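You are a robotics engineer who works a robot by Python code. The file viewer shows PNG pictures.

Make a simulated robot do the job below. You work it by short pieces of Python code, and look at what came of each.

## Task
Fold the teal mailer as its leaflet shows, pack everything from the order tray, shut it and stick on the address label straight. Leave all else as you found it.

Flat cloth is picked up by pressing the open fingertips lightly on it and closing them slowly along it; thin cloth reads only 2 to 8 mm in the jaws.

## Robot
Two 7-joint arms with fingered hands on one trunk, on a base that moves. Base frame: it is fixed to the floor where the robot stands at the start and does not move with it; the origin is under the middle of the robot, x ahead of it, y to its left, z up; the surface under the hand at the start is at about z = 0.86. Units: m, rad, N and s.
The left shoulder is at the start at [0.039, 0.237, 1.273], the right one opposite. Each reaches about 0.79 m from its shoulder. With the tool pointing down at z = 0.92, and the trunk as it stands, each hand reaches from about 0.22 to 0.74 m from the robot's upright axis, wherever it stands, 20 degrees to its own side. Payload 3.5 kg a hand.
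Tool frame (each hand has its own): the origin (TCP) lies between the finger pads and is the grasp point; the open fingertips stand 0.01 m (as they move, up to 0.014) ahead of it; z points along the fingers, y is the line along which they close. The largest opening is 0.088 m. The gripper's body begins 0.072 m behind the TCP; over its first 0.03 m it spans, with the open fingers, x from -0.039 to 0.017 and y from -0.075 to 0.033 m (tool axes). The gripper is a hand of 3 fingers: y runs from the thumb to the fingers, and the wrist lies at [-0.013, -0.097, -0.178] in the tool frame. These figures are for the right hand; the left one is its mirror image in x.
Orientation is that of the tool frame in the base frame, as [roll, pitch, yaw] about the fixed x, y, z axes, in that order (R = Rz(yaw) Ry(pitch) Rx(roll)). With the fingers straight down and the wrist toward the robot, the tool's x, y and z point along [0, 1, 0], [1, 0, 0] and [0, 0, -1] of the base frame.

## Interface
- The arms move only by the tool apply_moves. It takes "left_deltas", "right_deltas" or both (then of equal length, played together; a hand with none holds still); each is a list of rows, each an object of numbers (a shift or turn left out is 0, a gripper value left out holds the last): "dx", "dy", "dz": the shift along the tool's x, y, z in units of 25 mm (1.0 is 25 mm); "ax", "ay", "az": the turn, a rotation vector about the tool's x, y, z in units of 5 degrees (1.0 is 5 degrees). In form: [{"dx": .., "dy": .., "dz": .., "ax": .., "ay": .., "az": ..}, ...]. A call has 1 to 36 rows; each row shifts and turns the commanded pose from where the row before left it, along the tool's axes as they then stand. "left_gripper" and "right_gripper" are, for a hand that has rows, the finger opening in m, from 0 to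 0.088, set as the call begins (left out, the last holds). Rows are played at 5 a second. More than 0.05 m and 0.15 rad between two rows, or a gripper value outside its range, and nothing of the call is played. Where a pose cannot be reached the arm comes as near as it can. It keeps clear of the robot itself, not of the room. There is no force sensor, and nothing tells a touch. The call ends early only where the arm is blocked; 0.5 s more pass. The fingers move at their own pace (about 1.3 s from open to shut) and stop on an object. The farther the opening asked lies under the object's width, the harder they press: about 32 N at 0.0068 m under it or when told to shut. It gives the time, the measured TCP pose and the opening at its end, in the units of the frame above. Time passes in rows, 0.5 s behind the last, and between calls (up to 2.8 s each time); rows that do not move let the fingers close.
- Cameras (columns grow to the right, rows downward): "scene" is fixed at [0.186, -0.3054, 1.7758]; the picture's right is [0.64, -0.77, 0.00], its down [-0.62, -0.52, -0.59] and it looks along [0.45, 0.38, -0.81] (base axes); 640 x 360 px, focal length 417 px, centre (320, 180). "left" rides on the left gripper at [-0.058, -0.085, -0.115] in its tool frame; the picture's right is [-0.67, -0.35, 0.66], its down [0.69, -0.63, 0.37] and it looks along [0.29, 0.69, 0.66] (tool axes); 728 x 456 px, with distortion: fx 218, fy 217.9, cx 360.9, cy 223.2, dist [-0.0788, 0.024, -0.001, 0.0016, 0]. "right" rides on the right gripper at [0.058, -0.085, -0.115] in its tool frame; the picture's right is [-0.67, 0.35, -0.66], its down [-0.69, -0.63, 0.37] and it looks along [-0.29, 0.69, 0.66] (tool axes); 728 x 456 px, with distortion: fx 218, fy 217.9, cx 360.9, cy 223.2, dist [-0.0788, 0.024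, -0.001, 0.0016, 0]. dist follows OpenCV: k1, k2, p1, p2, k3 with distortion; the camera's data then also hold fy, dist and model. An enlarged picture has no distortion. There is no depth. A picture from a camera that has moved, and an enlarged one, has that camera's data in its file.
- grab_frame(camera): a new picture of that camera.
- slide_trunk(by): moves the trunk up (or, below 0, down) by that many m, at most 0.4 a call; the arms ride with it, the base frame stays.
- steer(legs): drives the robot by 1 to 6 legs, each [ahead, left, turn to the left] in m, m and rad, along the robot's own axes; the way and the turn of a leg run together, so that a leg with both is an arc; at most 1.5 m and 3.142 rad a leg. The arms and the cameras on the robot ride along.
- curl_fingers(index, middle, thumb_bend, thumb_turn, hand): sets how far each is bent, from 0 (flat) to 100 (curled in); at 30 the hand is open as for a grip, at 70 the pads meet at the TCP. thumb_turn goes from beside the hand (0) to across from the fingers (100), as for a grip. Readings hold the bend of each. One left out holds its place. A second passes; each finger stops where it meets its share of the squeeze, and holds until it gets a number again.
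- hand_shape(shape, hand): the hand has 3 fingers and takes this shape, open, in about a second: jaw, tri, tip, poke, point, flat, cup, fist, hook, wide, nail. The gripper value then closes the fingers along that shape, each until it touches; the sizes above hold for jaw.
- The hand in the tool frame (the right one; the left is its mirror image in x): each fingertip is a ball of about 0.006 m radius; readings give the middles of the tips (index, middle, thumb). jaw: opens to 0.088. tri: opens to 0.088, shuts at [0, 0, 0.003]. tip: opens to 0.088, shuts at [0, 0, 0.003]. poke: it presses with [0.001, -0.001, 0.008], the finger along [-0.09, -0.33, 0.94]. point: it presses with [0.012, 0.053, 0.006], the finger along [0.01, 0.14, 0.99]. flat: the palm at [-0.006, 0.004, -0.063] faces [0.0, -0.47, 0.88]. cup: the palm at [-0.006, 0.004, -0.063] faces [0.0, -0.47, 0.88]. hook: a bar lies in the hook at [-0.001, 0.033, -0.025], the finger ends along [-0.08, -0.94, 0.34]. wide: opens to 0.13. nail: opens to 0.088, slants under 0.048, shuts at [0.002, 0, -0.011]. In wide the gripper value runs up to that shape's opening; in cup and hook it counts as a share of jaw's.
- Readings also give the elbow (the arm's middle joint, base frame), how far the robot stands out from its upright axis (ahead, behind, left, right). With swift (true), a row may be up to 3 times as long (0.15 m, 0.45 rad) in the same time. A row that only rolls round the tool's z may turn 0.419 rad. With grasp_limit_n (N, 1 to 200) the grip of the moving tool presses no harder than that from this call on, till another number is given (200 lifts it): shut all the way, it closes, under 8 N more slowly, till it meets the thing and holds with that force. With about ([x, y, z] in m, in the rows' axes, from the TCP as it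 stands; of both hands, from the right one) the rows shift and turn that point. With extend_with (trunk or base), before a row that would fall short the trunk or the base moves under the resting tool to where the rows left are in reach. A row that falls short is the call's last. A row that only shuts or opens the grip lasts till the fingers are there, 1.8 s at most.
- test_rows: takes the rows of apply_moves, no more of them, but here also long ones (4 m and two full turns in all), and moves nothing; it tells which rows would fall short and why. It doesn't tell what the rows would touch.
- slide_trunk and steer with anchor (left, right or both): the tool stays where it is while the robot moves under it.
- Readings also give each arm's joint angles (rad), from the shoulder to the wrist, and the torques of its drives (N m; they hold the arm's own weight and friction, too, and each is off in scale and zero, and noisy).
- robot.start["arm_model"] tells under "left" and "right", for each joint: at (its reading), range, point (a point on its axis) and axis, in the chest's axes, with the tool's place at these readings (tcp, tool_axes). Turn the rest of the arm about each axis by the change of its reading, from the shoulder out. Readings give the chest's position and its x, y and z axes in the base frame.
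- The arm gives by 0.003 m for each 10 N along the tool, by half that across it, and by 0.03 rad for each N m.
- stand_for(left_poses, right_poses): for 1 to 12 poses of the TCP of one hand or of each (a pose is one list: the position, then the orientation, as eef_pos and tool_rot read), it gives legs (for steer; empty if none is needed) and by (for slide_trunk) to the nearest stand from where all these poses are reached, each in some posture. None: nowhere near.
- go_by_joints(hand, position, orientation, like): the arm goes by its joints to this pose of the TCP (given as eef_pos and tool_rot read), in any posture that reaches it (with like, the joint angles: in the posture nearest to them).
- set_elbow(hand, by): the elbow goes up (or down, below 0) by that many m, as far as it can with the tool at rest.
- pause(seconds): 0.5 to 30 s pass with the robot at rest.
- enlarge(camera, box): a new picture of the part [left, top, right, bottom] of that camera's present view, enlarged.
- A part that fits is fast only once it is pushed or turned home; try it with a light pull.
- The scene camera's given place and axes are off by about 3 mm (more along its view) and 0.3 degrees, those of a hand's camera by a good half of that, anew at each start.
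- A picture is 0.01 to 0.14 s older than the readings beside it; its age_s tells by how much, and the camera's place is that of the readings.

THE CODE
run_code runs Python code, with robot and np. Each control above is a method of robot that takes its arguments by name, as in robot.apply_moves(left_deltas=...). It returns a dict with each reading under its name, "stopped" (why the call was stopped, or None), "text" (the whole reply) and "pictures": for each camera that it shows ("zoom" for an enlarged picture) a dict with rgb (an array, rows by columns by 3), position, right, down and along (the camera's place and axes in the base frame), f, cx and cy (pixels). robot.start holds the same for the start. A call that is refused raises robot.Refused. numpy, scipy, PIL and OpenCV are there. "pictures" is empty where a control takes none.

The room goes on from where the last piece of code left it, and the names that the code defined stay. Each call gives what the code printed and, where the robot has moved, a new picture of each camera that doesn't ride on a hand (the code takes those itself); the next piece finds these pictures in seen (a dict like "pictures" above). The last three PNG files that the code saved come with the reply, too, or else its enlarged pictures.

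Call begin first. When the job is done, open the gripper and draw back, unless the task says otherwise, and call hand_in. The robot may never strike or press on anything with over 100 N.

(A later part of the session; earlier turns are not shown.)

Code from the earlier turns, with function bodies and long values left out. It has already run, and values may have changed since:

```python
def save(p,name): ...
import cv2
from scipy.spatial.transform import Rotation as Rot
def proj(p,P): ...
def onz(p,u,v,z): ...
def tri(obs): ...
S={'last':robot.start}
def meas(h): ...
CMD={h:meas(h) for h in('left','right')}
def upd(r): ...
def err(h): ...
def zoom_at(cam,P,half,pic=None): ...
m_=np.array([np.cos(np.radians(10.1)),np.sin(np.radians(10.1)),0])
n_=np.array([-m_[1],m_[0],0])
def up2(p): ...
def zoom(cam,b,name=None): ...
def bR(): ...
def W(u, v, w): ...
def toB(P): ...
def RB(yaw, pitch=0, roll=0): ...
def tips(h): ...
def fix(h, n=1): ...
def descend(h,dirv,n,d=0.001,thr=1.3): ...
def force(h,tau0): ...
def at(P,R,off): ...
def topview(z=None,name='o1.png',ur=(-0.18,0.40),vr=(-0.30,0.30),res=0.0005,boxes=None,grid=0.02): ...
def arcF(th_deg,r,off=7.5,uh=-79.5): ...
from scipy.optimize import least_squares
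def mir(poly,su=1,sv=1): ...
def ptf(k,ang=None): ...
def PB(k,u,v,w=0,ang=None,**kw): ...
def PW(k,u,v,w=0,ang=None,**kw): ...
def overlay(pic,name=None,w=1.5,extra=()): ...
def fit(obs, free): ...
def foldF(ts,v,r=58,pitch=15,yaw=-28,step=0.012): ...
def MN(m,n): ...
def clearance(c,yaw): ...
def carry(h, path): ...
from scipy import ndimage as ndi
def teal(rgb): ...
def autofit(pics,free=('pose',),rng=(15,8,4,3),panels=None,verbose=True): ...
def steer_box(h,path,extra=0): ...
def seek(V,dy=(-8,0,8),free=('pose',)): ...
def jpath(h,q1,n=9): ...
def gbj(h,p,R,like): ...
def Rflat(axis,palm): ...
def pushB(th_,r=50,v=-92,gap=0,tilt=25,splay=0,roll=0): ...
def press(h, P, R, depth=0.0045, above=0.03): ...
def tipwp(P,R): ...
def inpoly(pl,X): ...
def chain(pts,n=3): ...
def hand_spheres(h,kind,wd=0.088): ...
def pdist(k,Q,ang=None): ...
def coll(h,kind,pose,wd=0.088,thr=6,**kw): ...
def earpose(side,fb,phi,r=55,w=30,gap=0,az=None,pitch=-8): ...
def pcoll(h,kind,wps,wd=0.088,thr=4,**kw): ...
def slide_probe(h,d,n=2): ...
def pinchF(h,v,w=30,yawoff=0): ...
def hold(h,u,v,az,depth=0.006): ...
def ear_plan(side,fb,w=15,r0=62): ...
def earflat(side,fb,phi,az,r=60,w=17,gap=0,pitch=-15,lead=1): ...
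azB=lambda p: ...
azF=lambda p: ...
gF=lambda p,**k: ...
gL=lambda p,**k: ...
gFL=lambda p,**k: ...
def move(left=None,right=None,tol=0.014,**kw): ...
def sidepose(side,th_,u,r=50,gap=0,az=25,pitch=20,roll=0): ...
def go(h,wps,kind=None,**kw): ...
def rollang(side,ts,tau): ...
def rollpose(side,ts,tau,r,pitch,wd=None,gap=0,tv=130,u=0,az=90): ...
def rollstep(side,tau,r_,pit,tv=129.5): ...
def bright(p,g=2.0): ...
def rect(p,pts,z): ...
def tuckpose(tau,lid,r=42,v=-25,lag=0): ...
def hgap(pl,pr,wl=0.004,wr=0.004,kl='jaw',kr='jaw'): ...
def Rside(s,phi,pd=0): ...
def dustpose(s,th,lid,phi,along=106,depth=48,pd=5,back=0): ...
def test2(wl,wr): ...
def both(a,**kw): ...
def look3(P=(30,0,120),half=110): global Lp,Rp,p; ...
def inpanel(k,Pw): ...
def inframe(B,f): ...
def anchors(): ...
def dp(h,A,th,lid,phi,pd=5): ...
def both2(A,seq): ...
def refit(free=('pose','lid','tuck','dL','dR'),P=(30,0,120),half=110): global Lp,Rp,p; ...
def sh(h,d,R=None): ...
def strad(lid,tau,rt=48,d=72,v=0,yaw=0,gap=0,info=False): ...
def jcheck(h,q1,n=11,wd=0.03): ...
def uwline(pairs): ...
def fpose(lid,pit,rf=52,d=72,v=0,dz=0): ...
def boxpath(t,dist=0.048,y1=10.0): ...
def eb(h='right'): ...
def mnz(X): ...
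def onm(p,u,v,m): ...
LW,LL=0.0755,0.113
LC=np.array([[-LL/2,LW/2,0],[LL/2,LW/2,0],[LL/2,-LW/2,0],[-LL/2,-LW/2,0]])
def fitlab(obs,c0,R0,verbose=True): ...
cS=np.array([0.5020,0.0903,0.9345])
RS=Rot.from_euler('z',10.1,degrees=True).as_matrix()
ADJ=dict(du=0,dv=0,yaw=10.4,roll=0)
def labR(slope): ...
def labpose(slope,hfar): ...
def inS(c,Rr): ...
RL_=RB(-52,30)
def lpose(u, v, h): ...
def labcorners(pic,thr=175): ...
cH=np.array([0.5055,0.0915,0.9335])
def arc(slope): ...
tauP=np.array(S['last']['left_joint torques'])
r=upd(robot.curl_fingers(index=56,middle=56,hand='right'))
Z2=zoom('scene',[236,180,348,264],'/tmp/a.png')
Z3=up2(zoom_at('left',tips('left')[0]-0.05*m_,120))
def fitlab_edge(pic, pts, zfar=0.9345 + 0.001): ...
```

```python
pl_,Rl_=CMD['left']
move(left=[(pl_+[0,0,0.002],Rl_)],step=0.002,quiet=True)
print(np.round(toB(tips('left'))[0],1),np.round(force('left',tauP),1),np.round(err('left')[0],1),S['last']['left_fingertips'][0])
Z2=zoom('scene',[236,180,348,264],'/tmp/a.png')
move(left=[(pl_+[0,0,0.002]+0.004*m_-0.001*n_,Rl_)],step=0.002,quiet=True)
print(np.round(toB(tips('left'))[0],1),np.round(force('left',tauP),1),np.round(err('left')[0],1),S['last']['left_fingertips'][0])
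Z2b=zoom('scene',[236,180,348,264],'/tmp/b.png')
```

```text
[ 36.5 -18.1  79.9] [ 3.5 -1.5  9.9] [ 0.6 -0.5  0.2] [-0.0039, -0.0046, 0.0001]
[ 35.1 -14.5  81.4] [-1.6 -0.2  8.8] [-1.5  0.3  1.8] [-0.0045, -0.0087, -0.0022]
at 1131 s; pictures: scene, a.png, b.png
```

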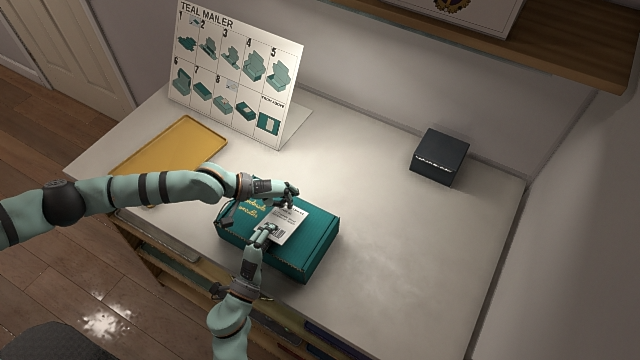

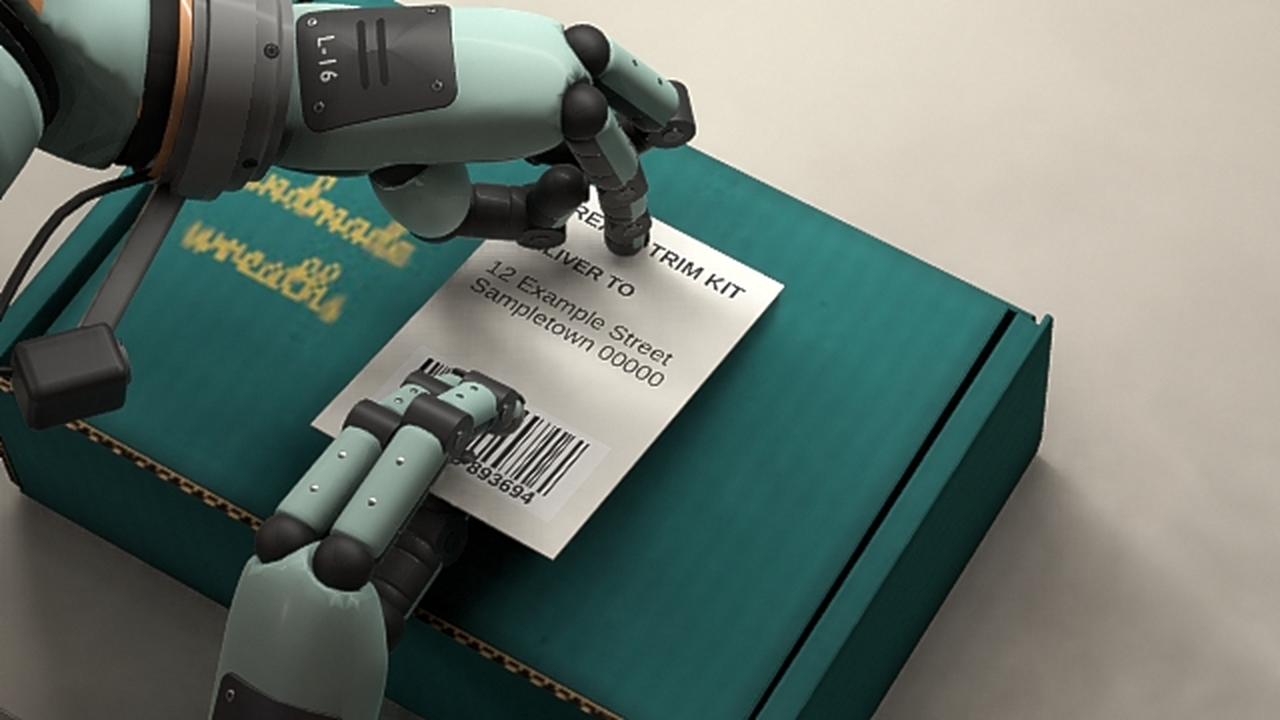

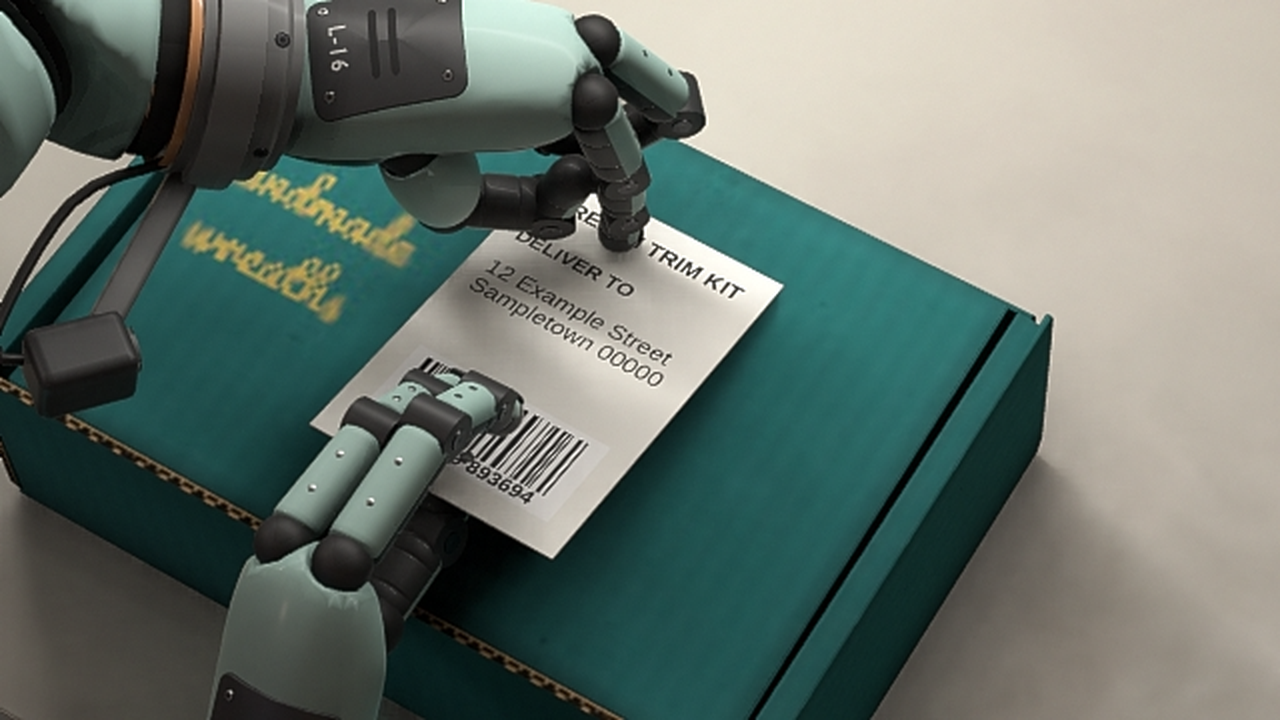

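```python
print(S['last']['left_bend'],S['last']['right_bend'])
r=upd(robot.curl_fingers(index=72,middle=72,hand='right'));r=upd(robot.pause(seconds=1.0));print(r['right_bend'],r['right_fingertips'])
pl_,Rl_=CMD['left']
move(left=[(pl_+[0,0,0.018],Rl_)],step=0.006,quiet=True)
print(S['last']['left_bend'],S['last']['left_fingertips'])
r=upd(robot.curl_fingers(index=64,hand='left'));r=upd(robot.pause(seconds=0.5));print(r['left_bend'],r['left_fingertips'],r['right_fingertips'])
Z2=zoom('scene',[236,180,348,264],'/tmp/a.png')
Z3=up2(zoom_at('left',tips('left')[0]-0.05*m_,120));save(Z3,'/tmp/c.png')
```

```text
[75.0, 93.0, 100.0, 100.0] [59.0, 58.0, 69.0, 100.0]
[72.0, 73.0, 69.0, 100.0] [[0.0048, 0.002, 0.0013], [-0.0096, 0.0006, -0.0013], [-0.0013, -0.0093, 0.0029]]
[72.0, 93.0, 100.0, 100.0] [[-0.0022, -0.0019, 0.001], [0.0075, -0.0027, -0.0395], [-0.004, -0.003, -0.0346]]
[64.0, 93.0, 100.0, 100.0] [[-0.0053, 0.0112, 0.005], [0.0075, -0.0027, -0.0395], [-0.004, -0.003, -0.0346]] [[0.0052, 0.0035, 0.002], [-0.0089, 0.0035, 0.0004], [-0.0006, -0.008, 0.0029]]
at 1136 s; pictures: scene, a.png, c.png
```

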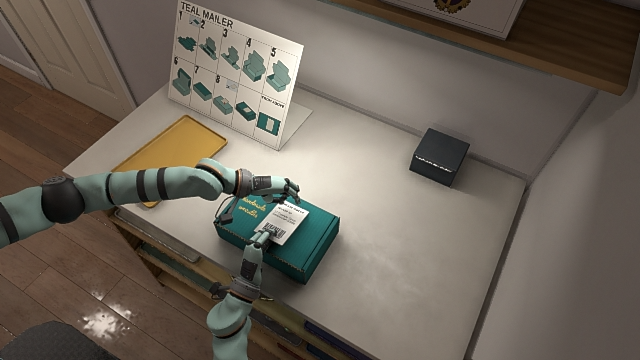

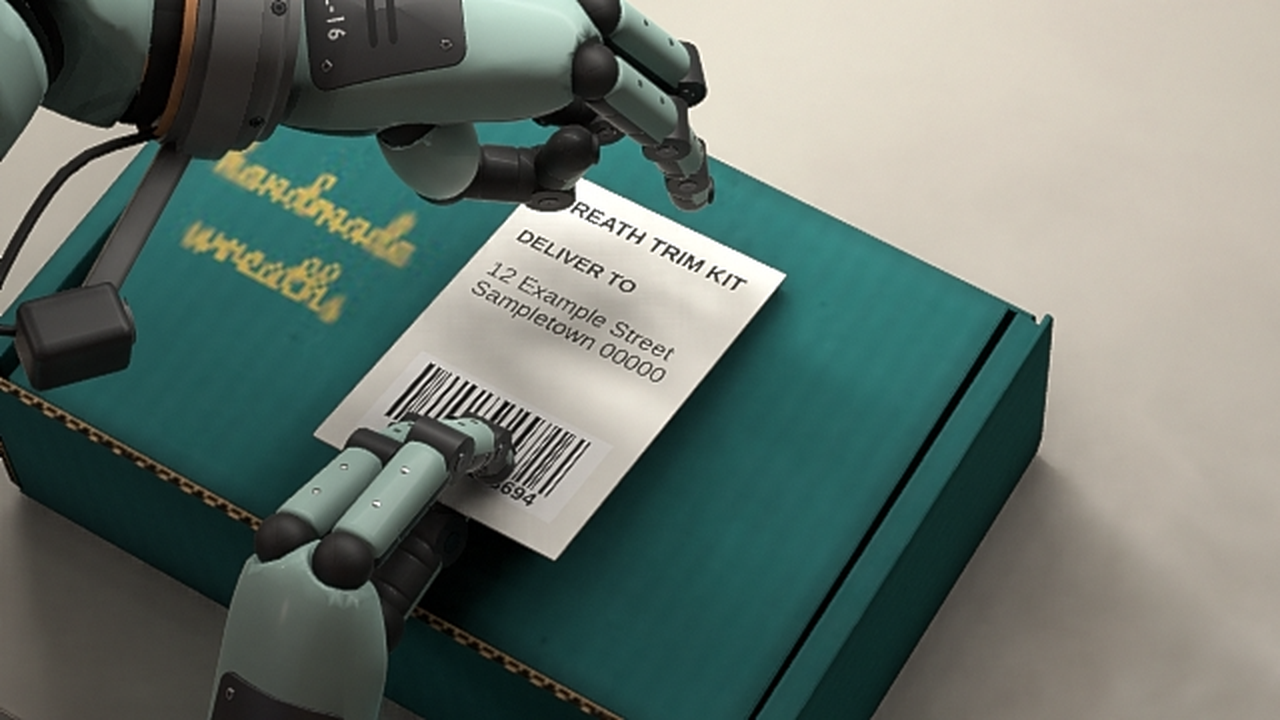

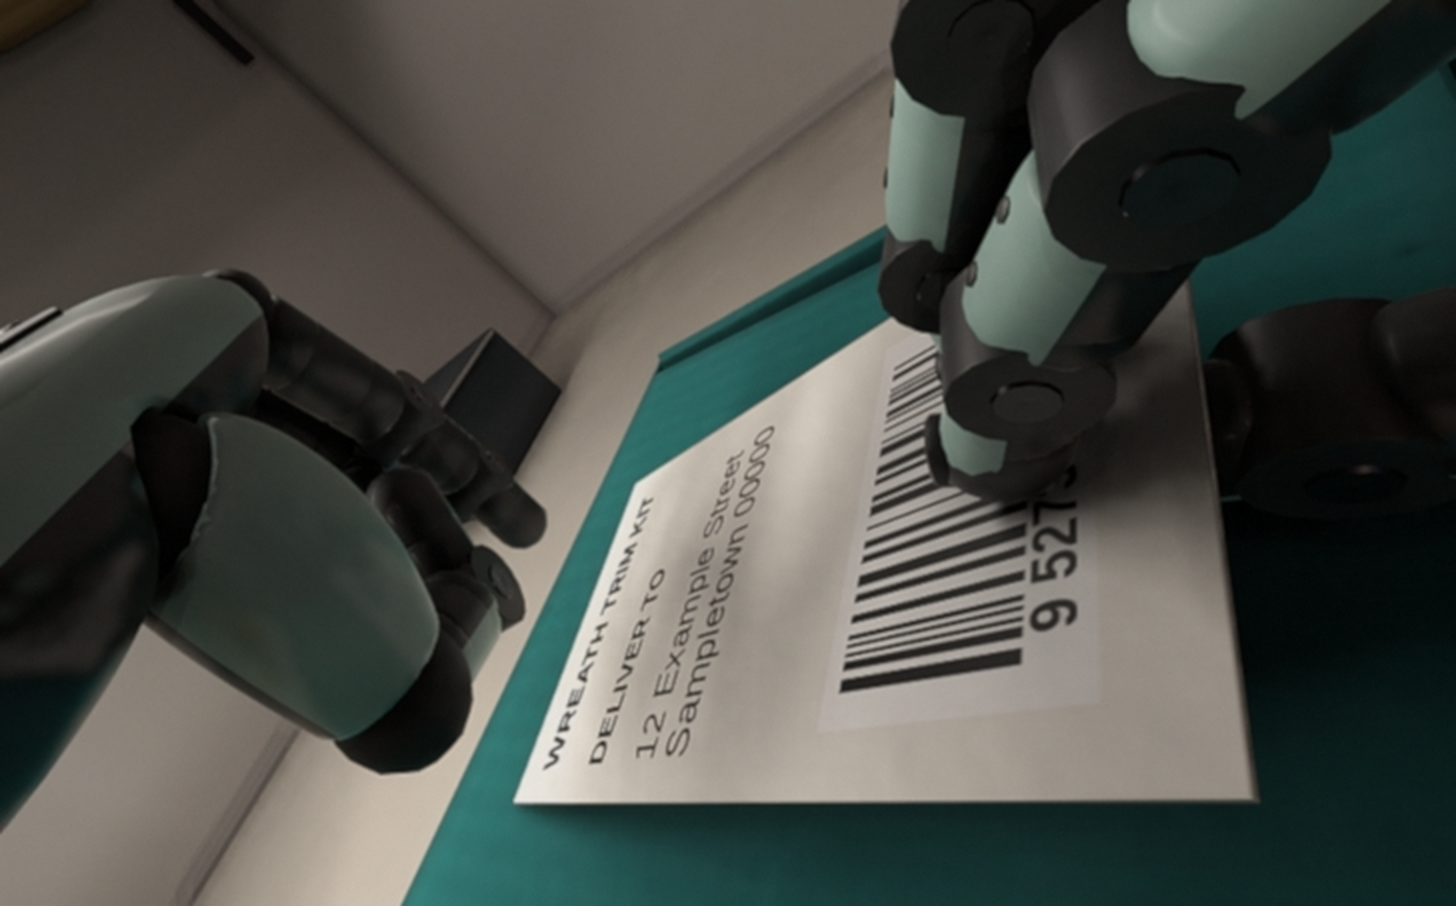

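```python
p,R=meas('right');Lh=p+R@[0,0,0.04];R0=RS@Rot.from_euler('y',10,degrees=True).as_matrix()
o2=(Z2,[(314,435),None,(787,273),(555,560)]);o3=(Z3,[(1257,800),(514,803),(635,484),None])
for obs in ([o2,o3],):
    c,Rr=fitlab(obs,Lh,R0);inS(c,Rr)
fitlab_edge(Z2,o2[1]);fitlab_edge(Z2,o2[1],0.940)
print(np.round(toB(tips('right')),1),toB(p),np.round(err('right')[0],1))
```

```text
rms mm 1.24 c [0.5031 0.0725 0.9509] roll,pitch,yaw [-1.18  8.99  9.57]
corners in lid frame (scene) NL,FL,FR,NR [[-57.6, 20.6, 24.5], [54.0, 19.6, 6.8], [53.6, -55.9, 8.4], [-58.0, -54.9, 26.0]] rpy [-1.18  8.99 -0.53]
far mid u,v, slope, yaw [ 55.89 -15.46   7.94  -0.49] rms px 2.21
far mid u,v, slope, yaw [ 53.62 -17.11   8.36  -0.32] rms px 2.11
[[-47.6 -16.7  98.2]
 [-48.6 -30.8  99.5]
 [-49.7 -23.3  87.3]] [-50.3012 -22.1786  95.7   ] [-0.8 -1.5  0.6]
at 1136 s; pictures: none, as the robot has not moved
```

```python
pr_,Rr_=CMD['right']
ub,vb=RS[:,0],RS[:,1]
Rn=Rot.from_rotvec(np.radians(0.4)*np.array([0,0,1.])).as_matrix()@Rr_
move(right=[(pr_+0.004*ub-0.0025*vb,Rn)],step=0.002,astep=0.01,quiet=True)
Rn=Rot.from_rotvec(np.radians(3.5)*vb).as_matrix()@Rn
pn=pr_+0.004*ub-0.0025*vb+[0,0,-0.0015]
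print(coll('right','jaw',(pn,Rn),0.004,thr=12))
move(right=[(pn,Rn)],step=0.002,astep=0.015,quiet=True)
print(np.round(toB(tips('right')),1),np.round(err('right')[0],1),S['last']['right_bend'])
Z2=zoom('scene',[236,180,348,264],'/tmp/a.png')
Z3=up2(zoom_at('left',tips('left')[0]-0.05*m_,120));save(Z3,'/tmp/c.png')
```

```text
['thumb-F:5', 'thumb-lid:4', 'thumb-tuck:5']
[[-43.2 -18.3  94.5]
 [-44.9 -32.4  95.1]
 [-45.9 -24.9  83.7]] [-0.7 -0.5 -1.4] [72.0, 72.0, 69.0, 100.0]
at 1138 s; pictures: scene, a.png, c.png
```

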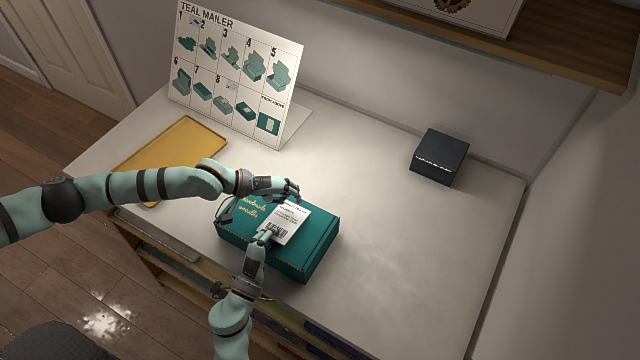

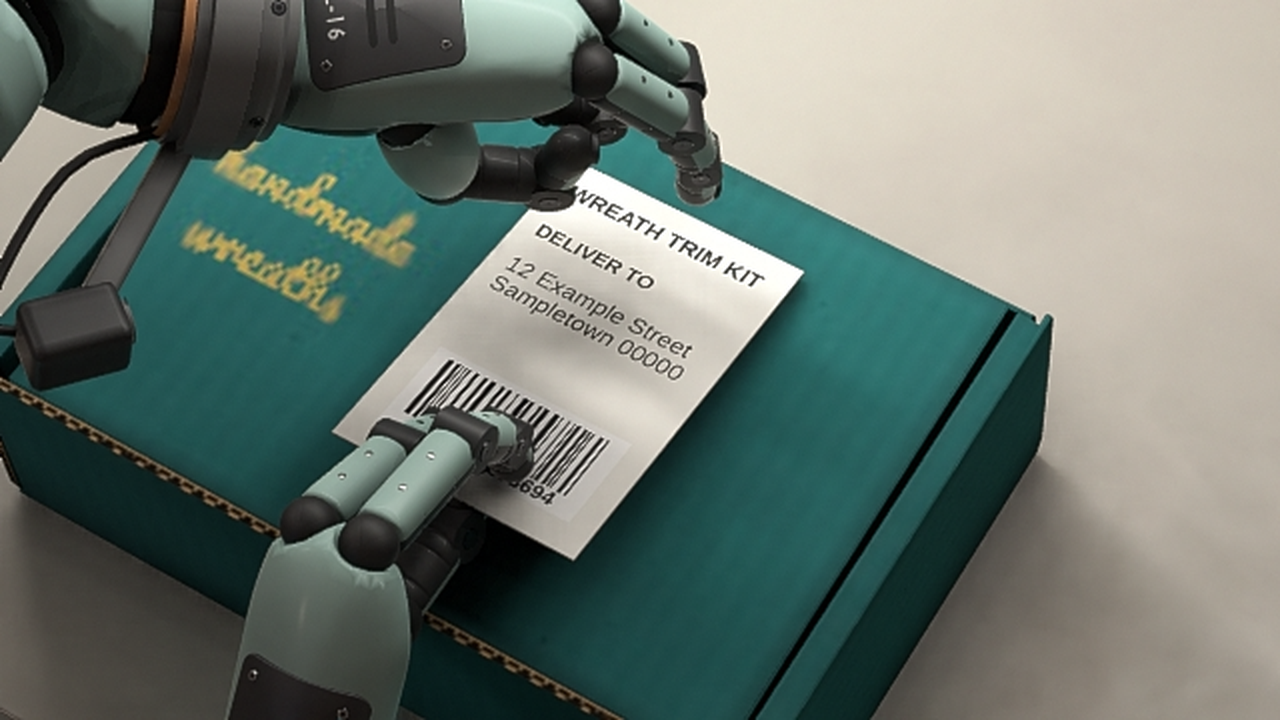

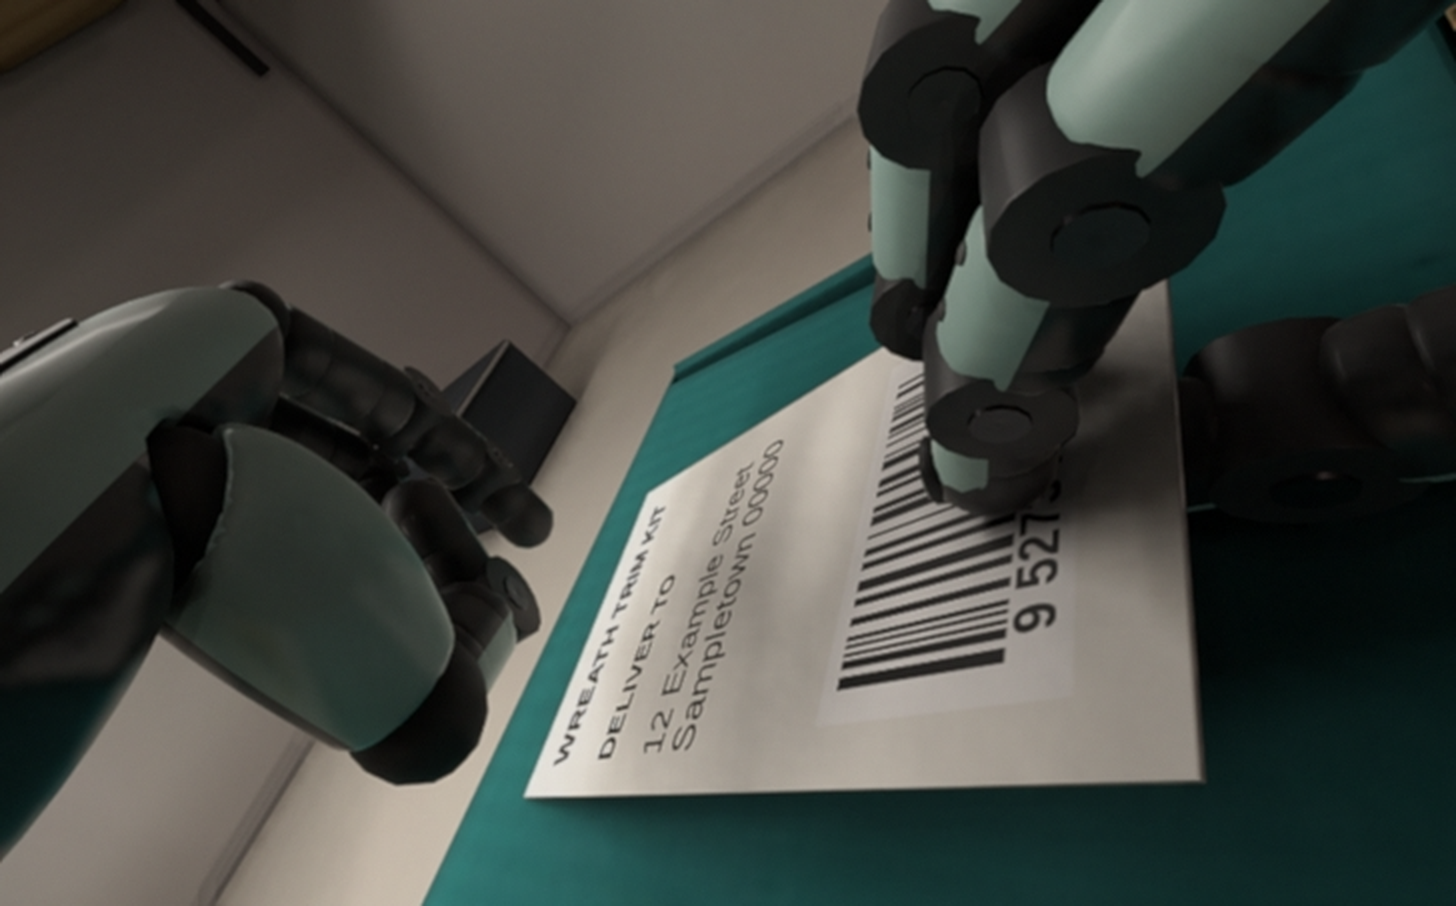

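```python
fitlab_edge(Z2,[(332,432),None,(804,271),(573,560)])
tl=np.array(S['last']['left_fingertips'][0]);print(tl,S['last']['left_bend'])
def lpose(u,v,h):
    Rb=Rot.from_euler('z',ADJ['yaw'],degrees=True).as_matrix()
    return at(cH+Rb@np.array([u,v,h+6])/1000,RL_,tl)
print(hgap(lpose(42,-17,0),CMD['right'],0,0))
move(left=[lpose(42,-17,16),lpose(42,-17,10)],step=0.005,quiet=True)
tauP=np.array(S['last']['left_joint torques']);print(np.round(toB(tips('left'))[0],1))
for h in (6,4,2.5):
    move(left=[lpose(42,-17,h)],step=0.003,quiet=True)
    f=force('left',tauP)
    print(h,np.round(toB(tips('left'))[0],1),np.round(f,1),np.round(err('left')[0],1),S['last']['left_fingertips'][0],S['last']['left_bend'])
    if f[2]>3.5: break
Z2=zoom('scene',[236,180,348,264],'/tmp/a.png')
Z3=up2(zoom_at('left',tips('left')[0]-0.03*m_,80));save(Z3,'/tmp/c.png')
```

```text
far mid u,v, slope, yaw [ 59.02 -19.36   7.48  -0.75] rms px 1.55
[-0.0047  0.0137  0.0036] [64.0, 93.0, 100.0, 100.0]
[(48, 'thumb', 'index'), (50, 'cam', 'index')]
[ 39.7 -20.6  86.1]
6 [ 39.  -22.   80.7] [-1.1  0.6  0.6] [-0.8 -1.6 -2.4] [-0.0047, 0.0137, 0.0036] [64.0, 93.0, 100.0, 100.0]
4 [ 38.8 -21.4  81.8] [ 2.3 -0.5  3.8] [-0.8 -0.9  0.3] [-0.005, 0.0138, 0.0032] [63.0, 93.0, 100.0, 100.0]
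at 1141 s; pictures: scene, a.png, c.png
```

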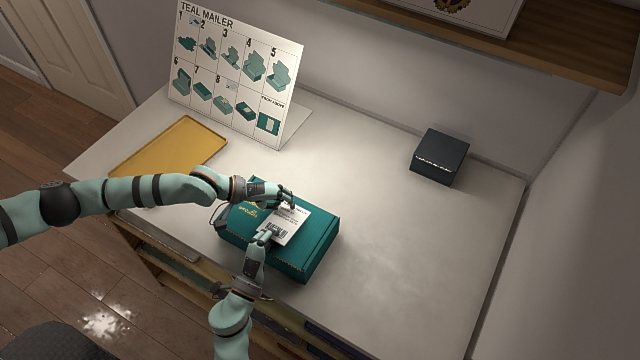

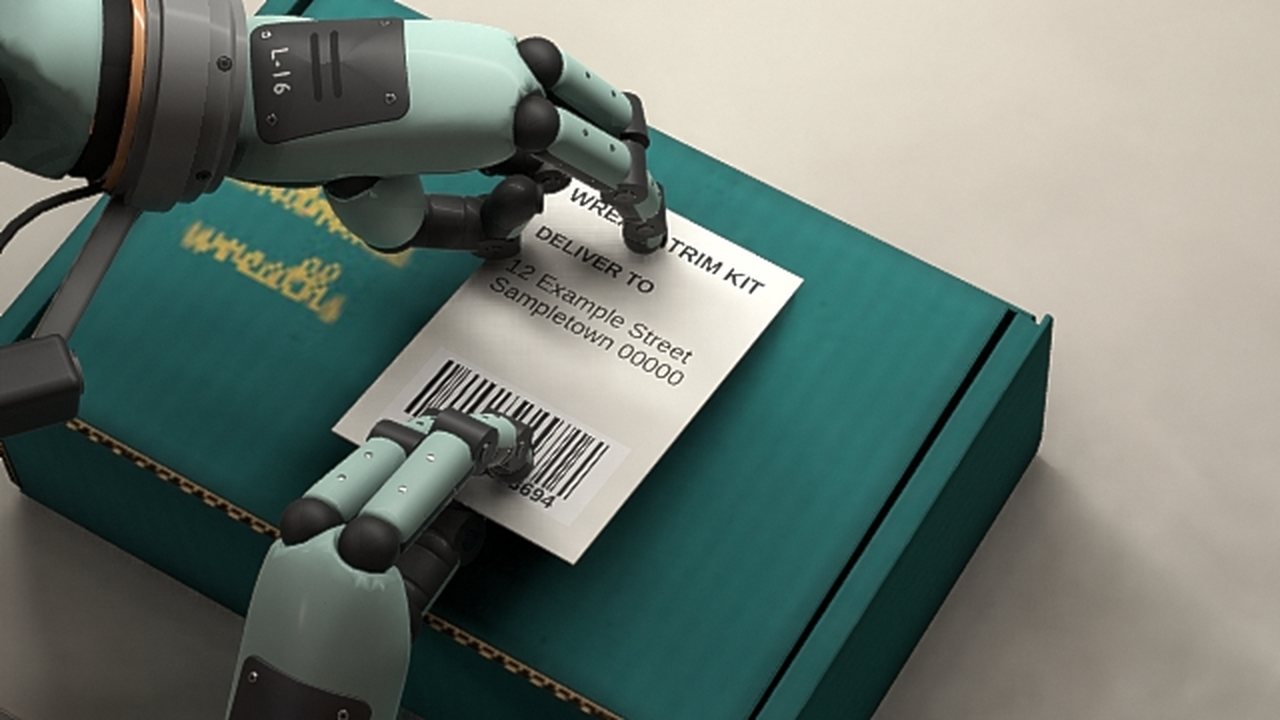

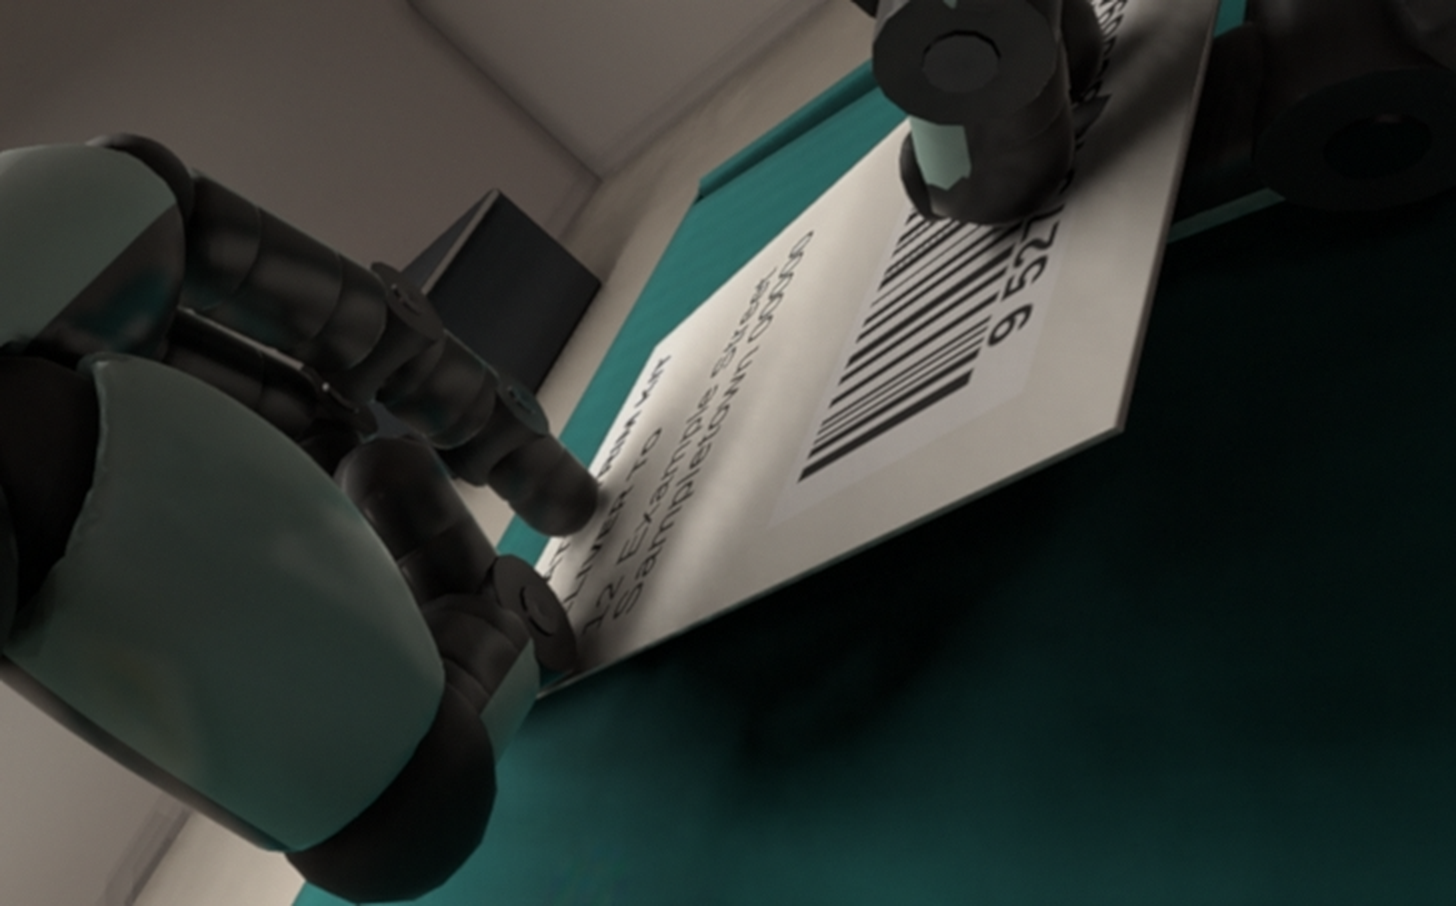

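```python
X,r=tri([(Z2,497,247),(Z3,537,610)]);print('knuckle',np.round(toB(X),1),r*1000, np.round(meas('left')[1].T@(X-meas('left')[0])*1000,1))
X,r=tri([(Z2,643,232),(Z3,563,500)]);print('tip',np.round(toB(X),1),r*1000,np.round(toB(tips('left')),1))
fitlab_edge(Z2,[(331,431),None,(804,280),(573,565)])
```

```text
knuckle [ 9.2  8.9 91.8] [0.592 0.592] [ -9.5 -17.4 -26.7]
tip [ 36.6 -20.2  84.3] [0.6776 0.6776] [[ 38.8 -21.4  81.8]
 [ 26.4  14.5 110.3]
 [ 18.7   5.6 105.9]]
far mid u,v, slope, yaw [ 56.89 -21.15   8.9   -1.09] rms px 0.73
at 1141 s; pictures: none, as the robot has not moved
```

```python
def edge(pic,a,b,rng=6,ch=0):
    g=cv2.GaussianBlur(pic['rgb'][...,ch].astype(np.float32),(0,0),1.2)
    a=np.array(a,float);b=np.array(b,float);d=(b-a)/np.linalg.norm(b-a);nr=np.array([-d[1],d[0]]);out=[]
    ss=np.arange(-rng,rng,0.1)
    for t in np.linspace(0,1,40):
        x=a+(b-a)*t;xy=x+ss[:,None]*nr
        v=ndi.map_coordinates(g,[xy[:,1],xy[:,0]],order=3)
        k=np.argmax(np.abs(np.gradient(v)));out.append(x+ss[k]*nr)
    return np.array(out)
def edgeS(pic,a,b,z=0.9345,name='',rng=6):
    E=edge(pic,a,b,rng);Q=np.array([(onz(pic,*e,z)-cS)@RS*1000 for e in E])[:,:2]
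    vx,vy,x0,y0=cv2.fitLine(Q.astype(np.float32),cv2.DIST_HUBER,0.2,0.001,0.001).ravel()
    ang=(np.degrees(np.arctan2(vy,vx))+45)%90-45
    print(name,'mid',round(float(x0),1),round(float(y0),1),'angle',round(float(ang),2));return ang
edgeS(Z2,(676,214),(798,277),name='label far');edgeS(Z2,(700,153),(1000,305),name='lid back');edgeS(Z2,(1000,318),(755,708),name='lid right',rng=3)
```

```text
label far mid 57.4 -36.9 angle -0.99
lid back mid 78.7 -59.5 angle -0.23
lid right mid 16.2 -112.0 angle 0.27
at 1141 s; pictures: none, as the robot has not moved
```

```python
pr_,Rr_=CMD['right']
move(right=[(pr_-0.0012*vb,Rot.from_rotvec([0,0,np.radians(0.7)]).as_matrix()@Rr_)],step=0.001,astep=0.01,quiet=True)
Z2=zoom('scene',[236,180,348,264]);edgeS(Z2,(676,214),(798,277),name='label far',rng=10)
r=upd(robot.curl_fingers(index=56,middle=56,hand='right'));r=upd(robot.pause(seconds=0.6));print(r['right_bend'],np.round(toB(tips('right')),1),np.round(force('left',tauP),1),r['left_bend'])
Z2=zoom('scene',[236,180,348,264],'/tmp/a.png');edgeS(Z2,(676,214),(798,277),name='label far',rng=12)
Z3=up2(zoom_at('left',tips('left')[0]-0.05*m_,120));save(Z3,'/tmp/c.png')
```

```text
label far mid 57.2 -38.0 angle -0.85
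[58.0, 57.0, 69.0, 100.0] [[-38.2 -19.3 110.7]
 [-36.1 -32.3 112.7]
 [-47.5 -25.   84.7]] [ 3.2 -0.8  4.6] [63.0, 93.0, 100.0, 100.0]
label far mid 57.1 -37.2 angle -0.95
at 1144 s; pictures: scene, a.png, c.png
```

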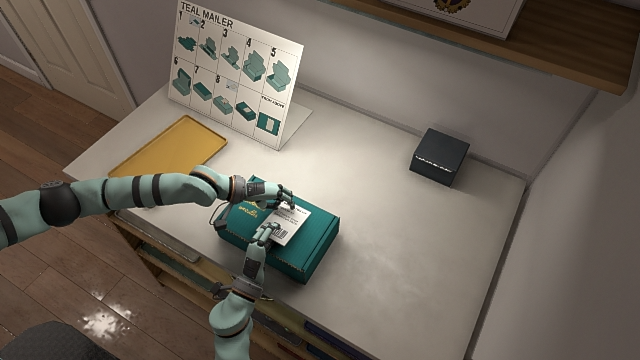

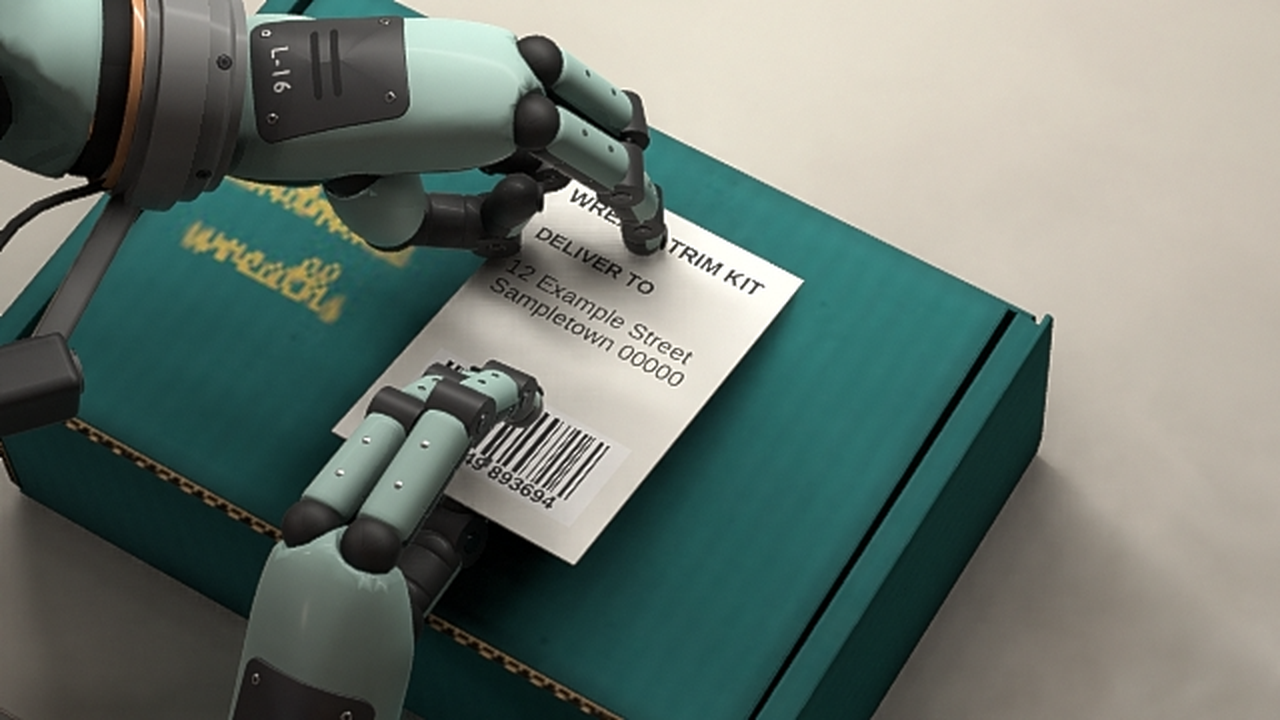

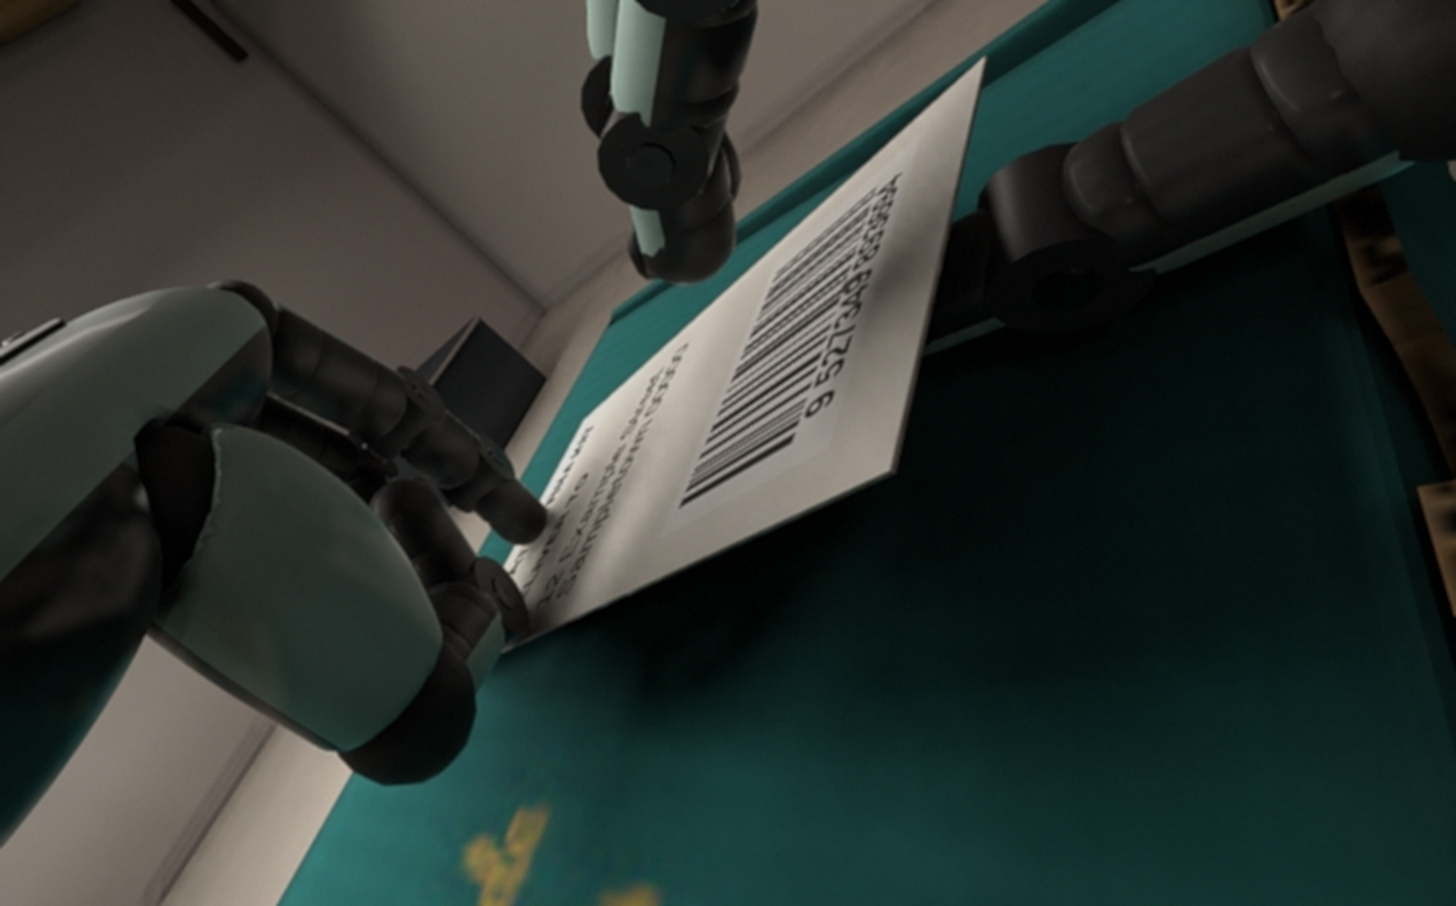

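```python
pr_,Rr_=CMD['right']
move(right=[(pr_-0.011*ub-0.001*vb+[0,0,0.001],Rr_)],step=0.002,quiet=True)
Z2=zoom('scene',[236,180,348,264],'/tmp/a.png');edgeS(Z2,(676,214),(798,277),name='label far',rng=12);print(np.round(toB(tips('right')),1),np.round(force('left',tauP),1))
```

```text
label far mid 57.0 -36.9 angle -0.89
[[-48.3 -20.3 112. ]
 [-47.2 -31.9 113.2]
 [-58.2 -25.6  84.7]] [0.2 1.  6.1]
at 1145 s; pictures: scene, a.png
```

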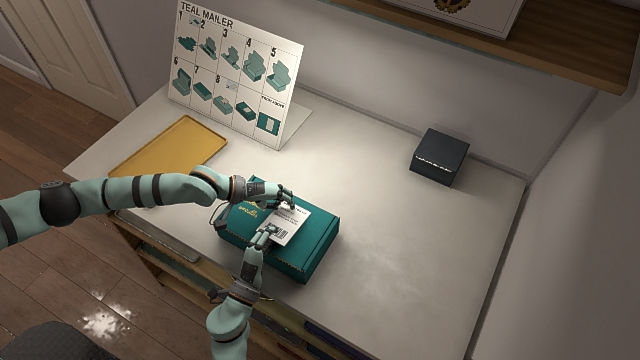

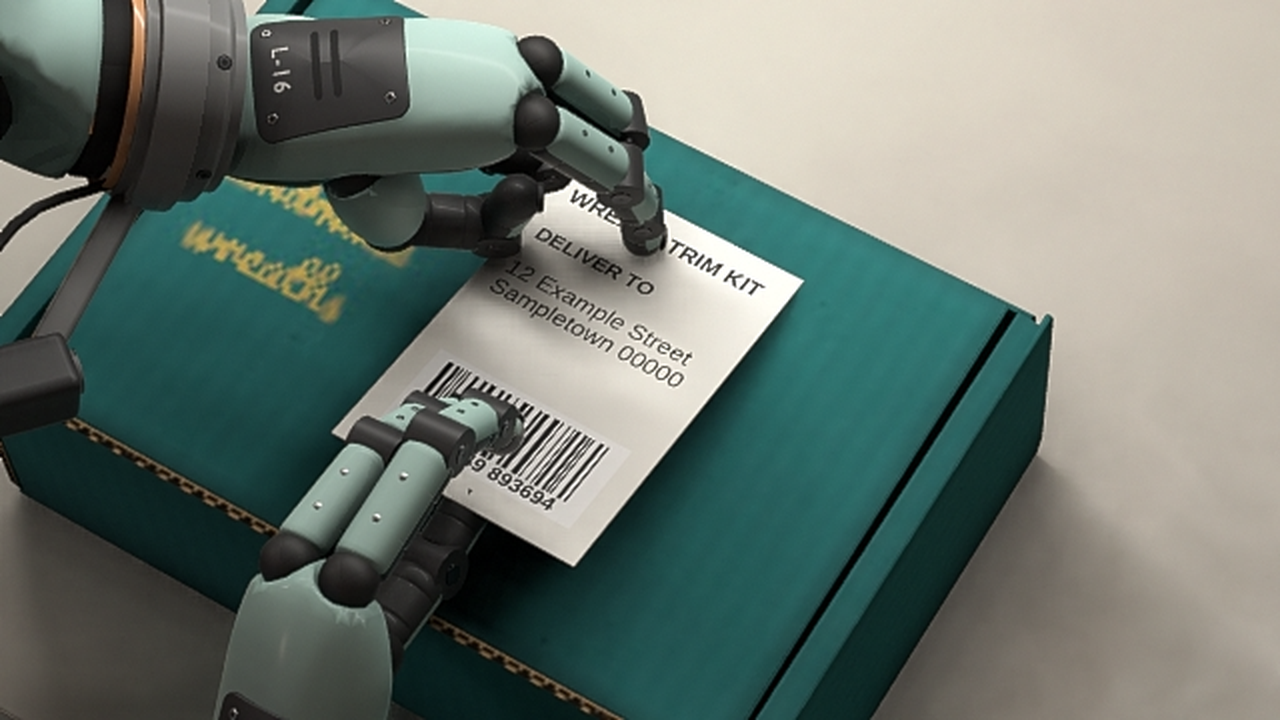

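```python
pr_,Rr_=CMD['right']
move(right=[(pr_-0.016*ub+[0,0,0.001],Rr_)],step=0.002,quiet=True)
print(np.round(toB(tips('right')),1),np.round(toB(tips('left'))[0],1),np.round(force('left',tauP),1))
Z2=zoom('scene',[236,180,348,264],'/tmp/a.png');edgeS(Z2,(676,214),(798,277),name='label far',rng=12)
Z3=up2(zoom_at('left',tips('left')[0]-0.05*m_,120));save(Z3,'/tmp/c.png')
```

```text
[[-63.9 -20.2 112.1]
 [-64.2 -32.8 113.6]
 [-74.5 -25.9  86.2]] [ 36.3 -18.2  79.1] [ 0.6 -0.8  0.9]
label far mid 56.7 -36.9 angle -0.5
at 1147 s; pictures: scene, a.png, c.png
```

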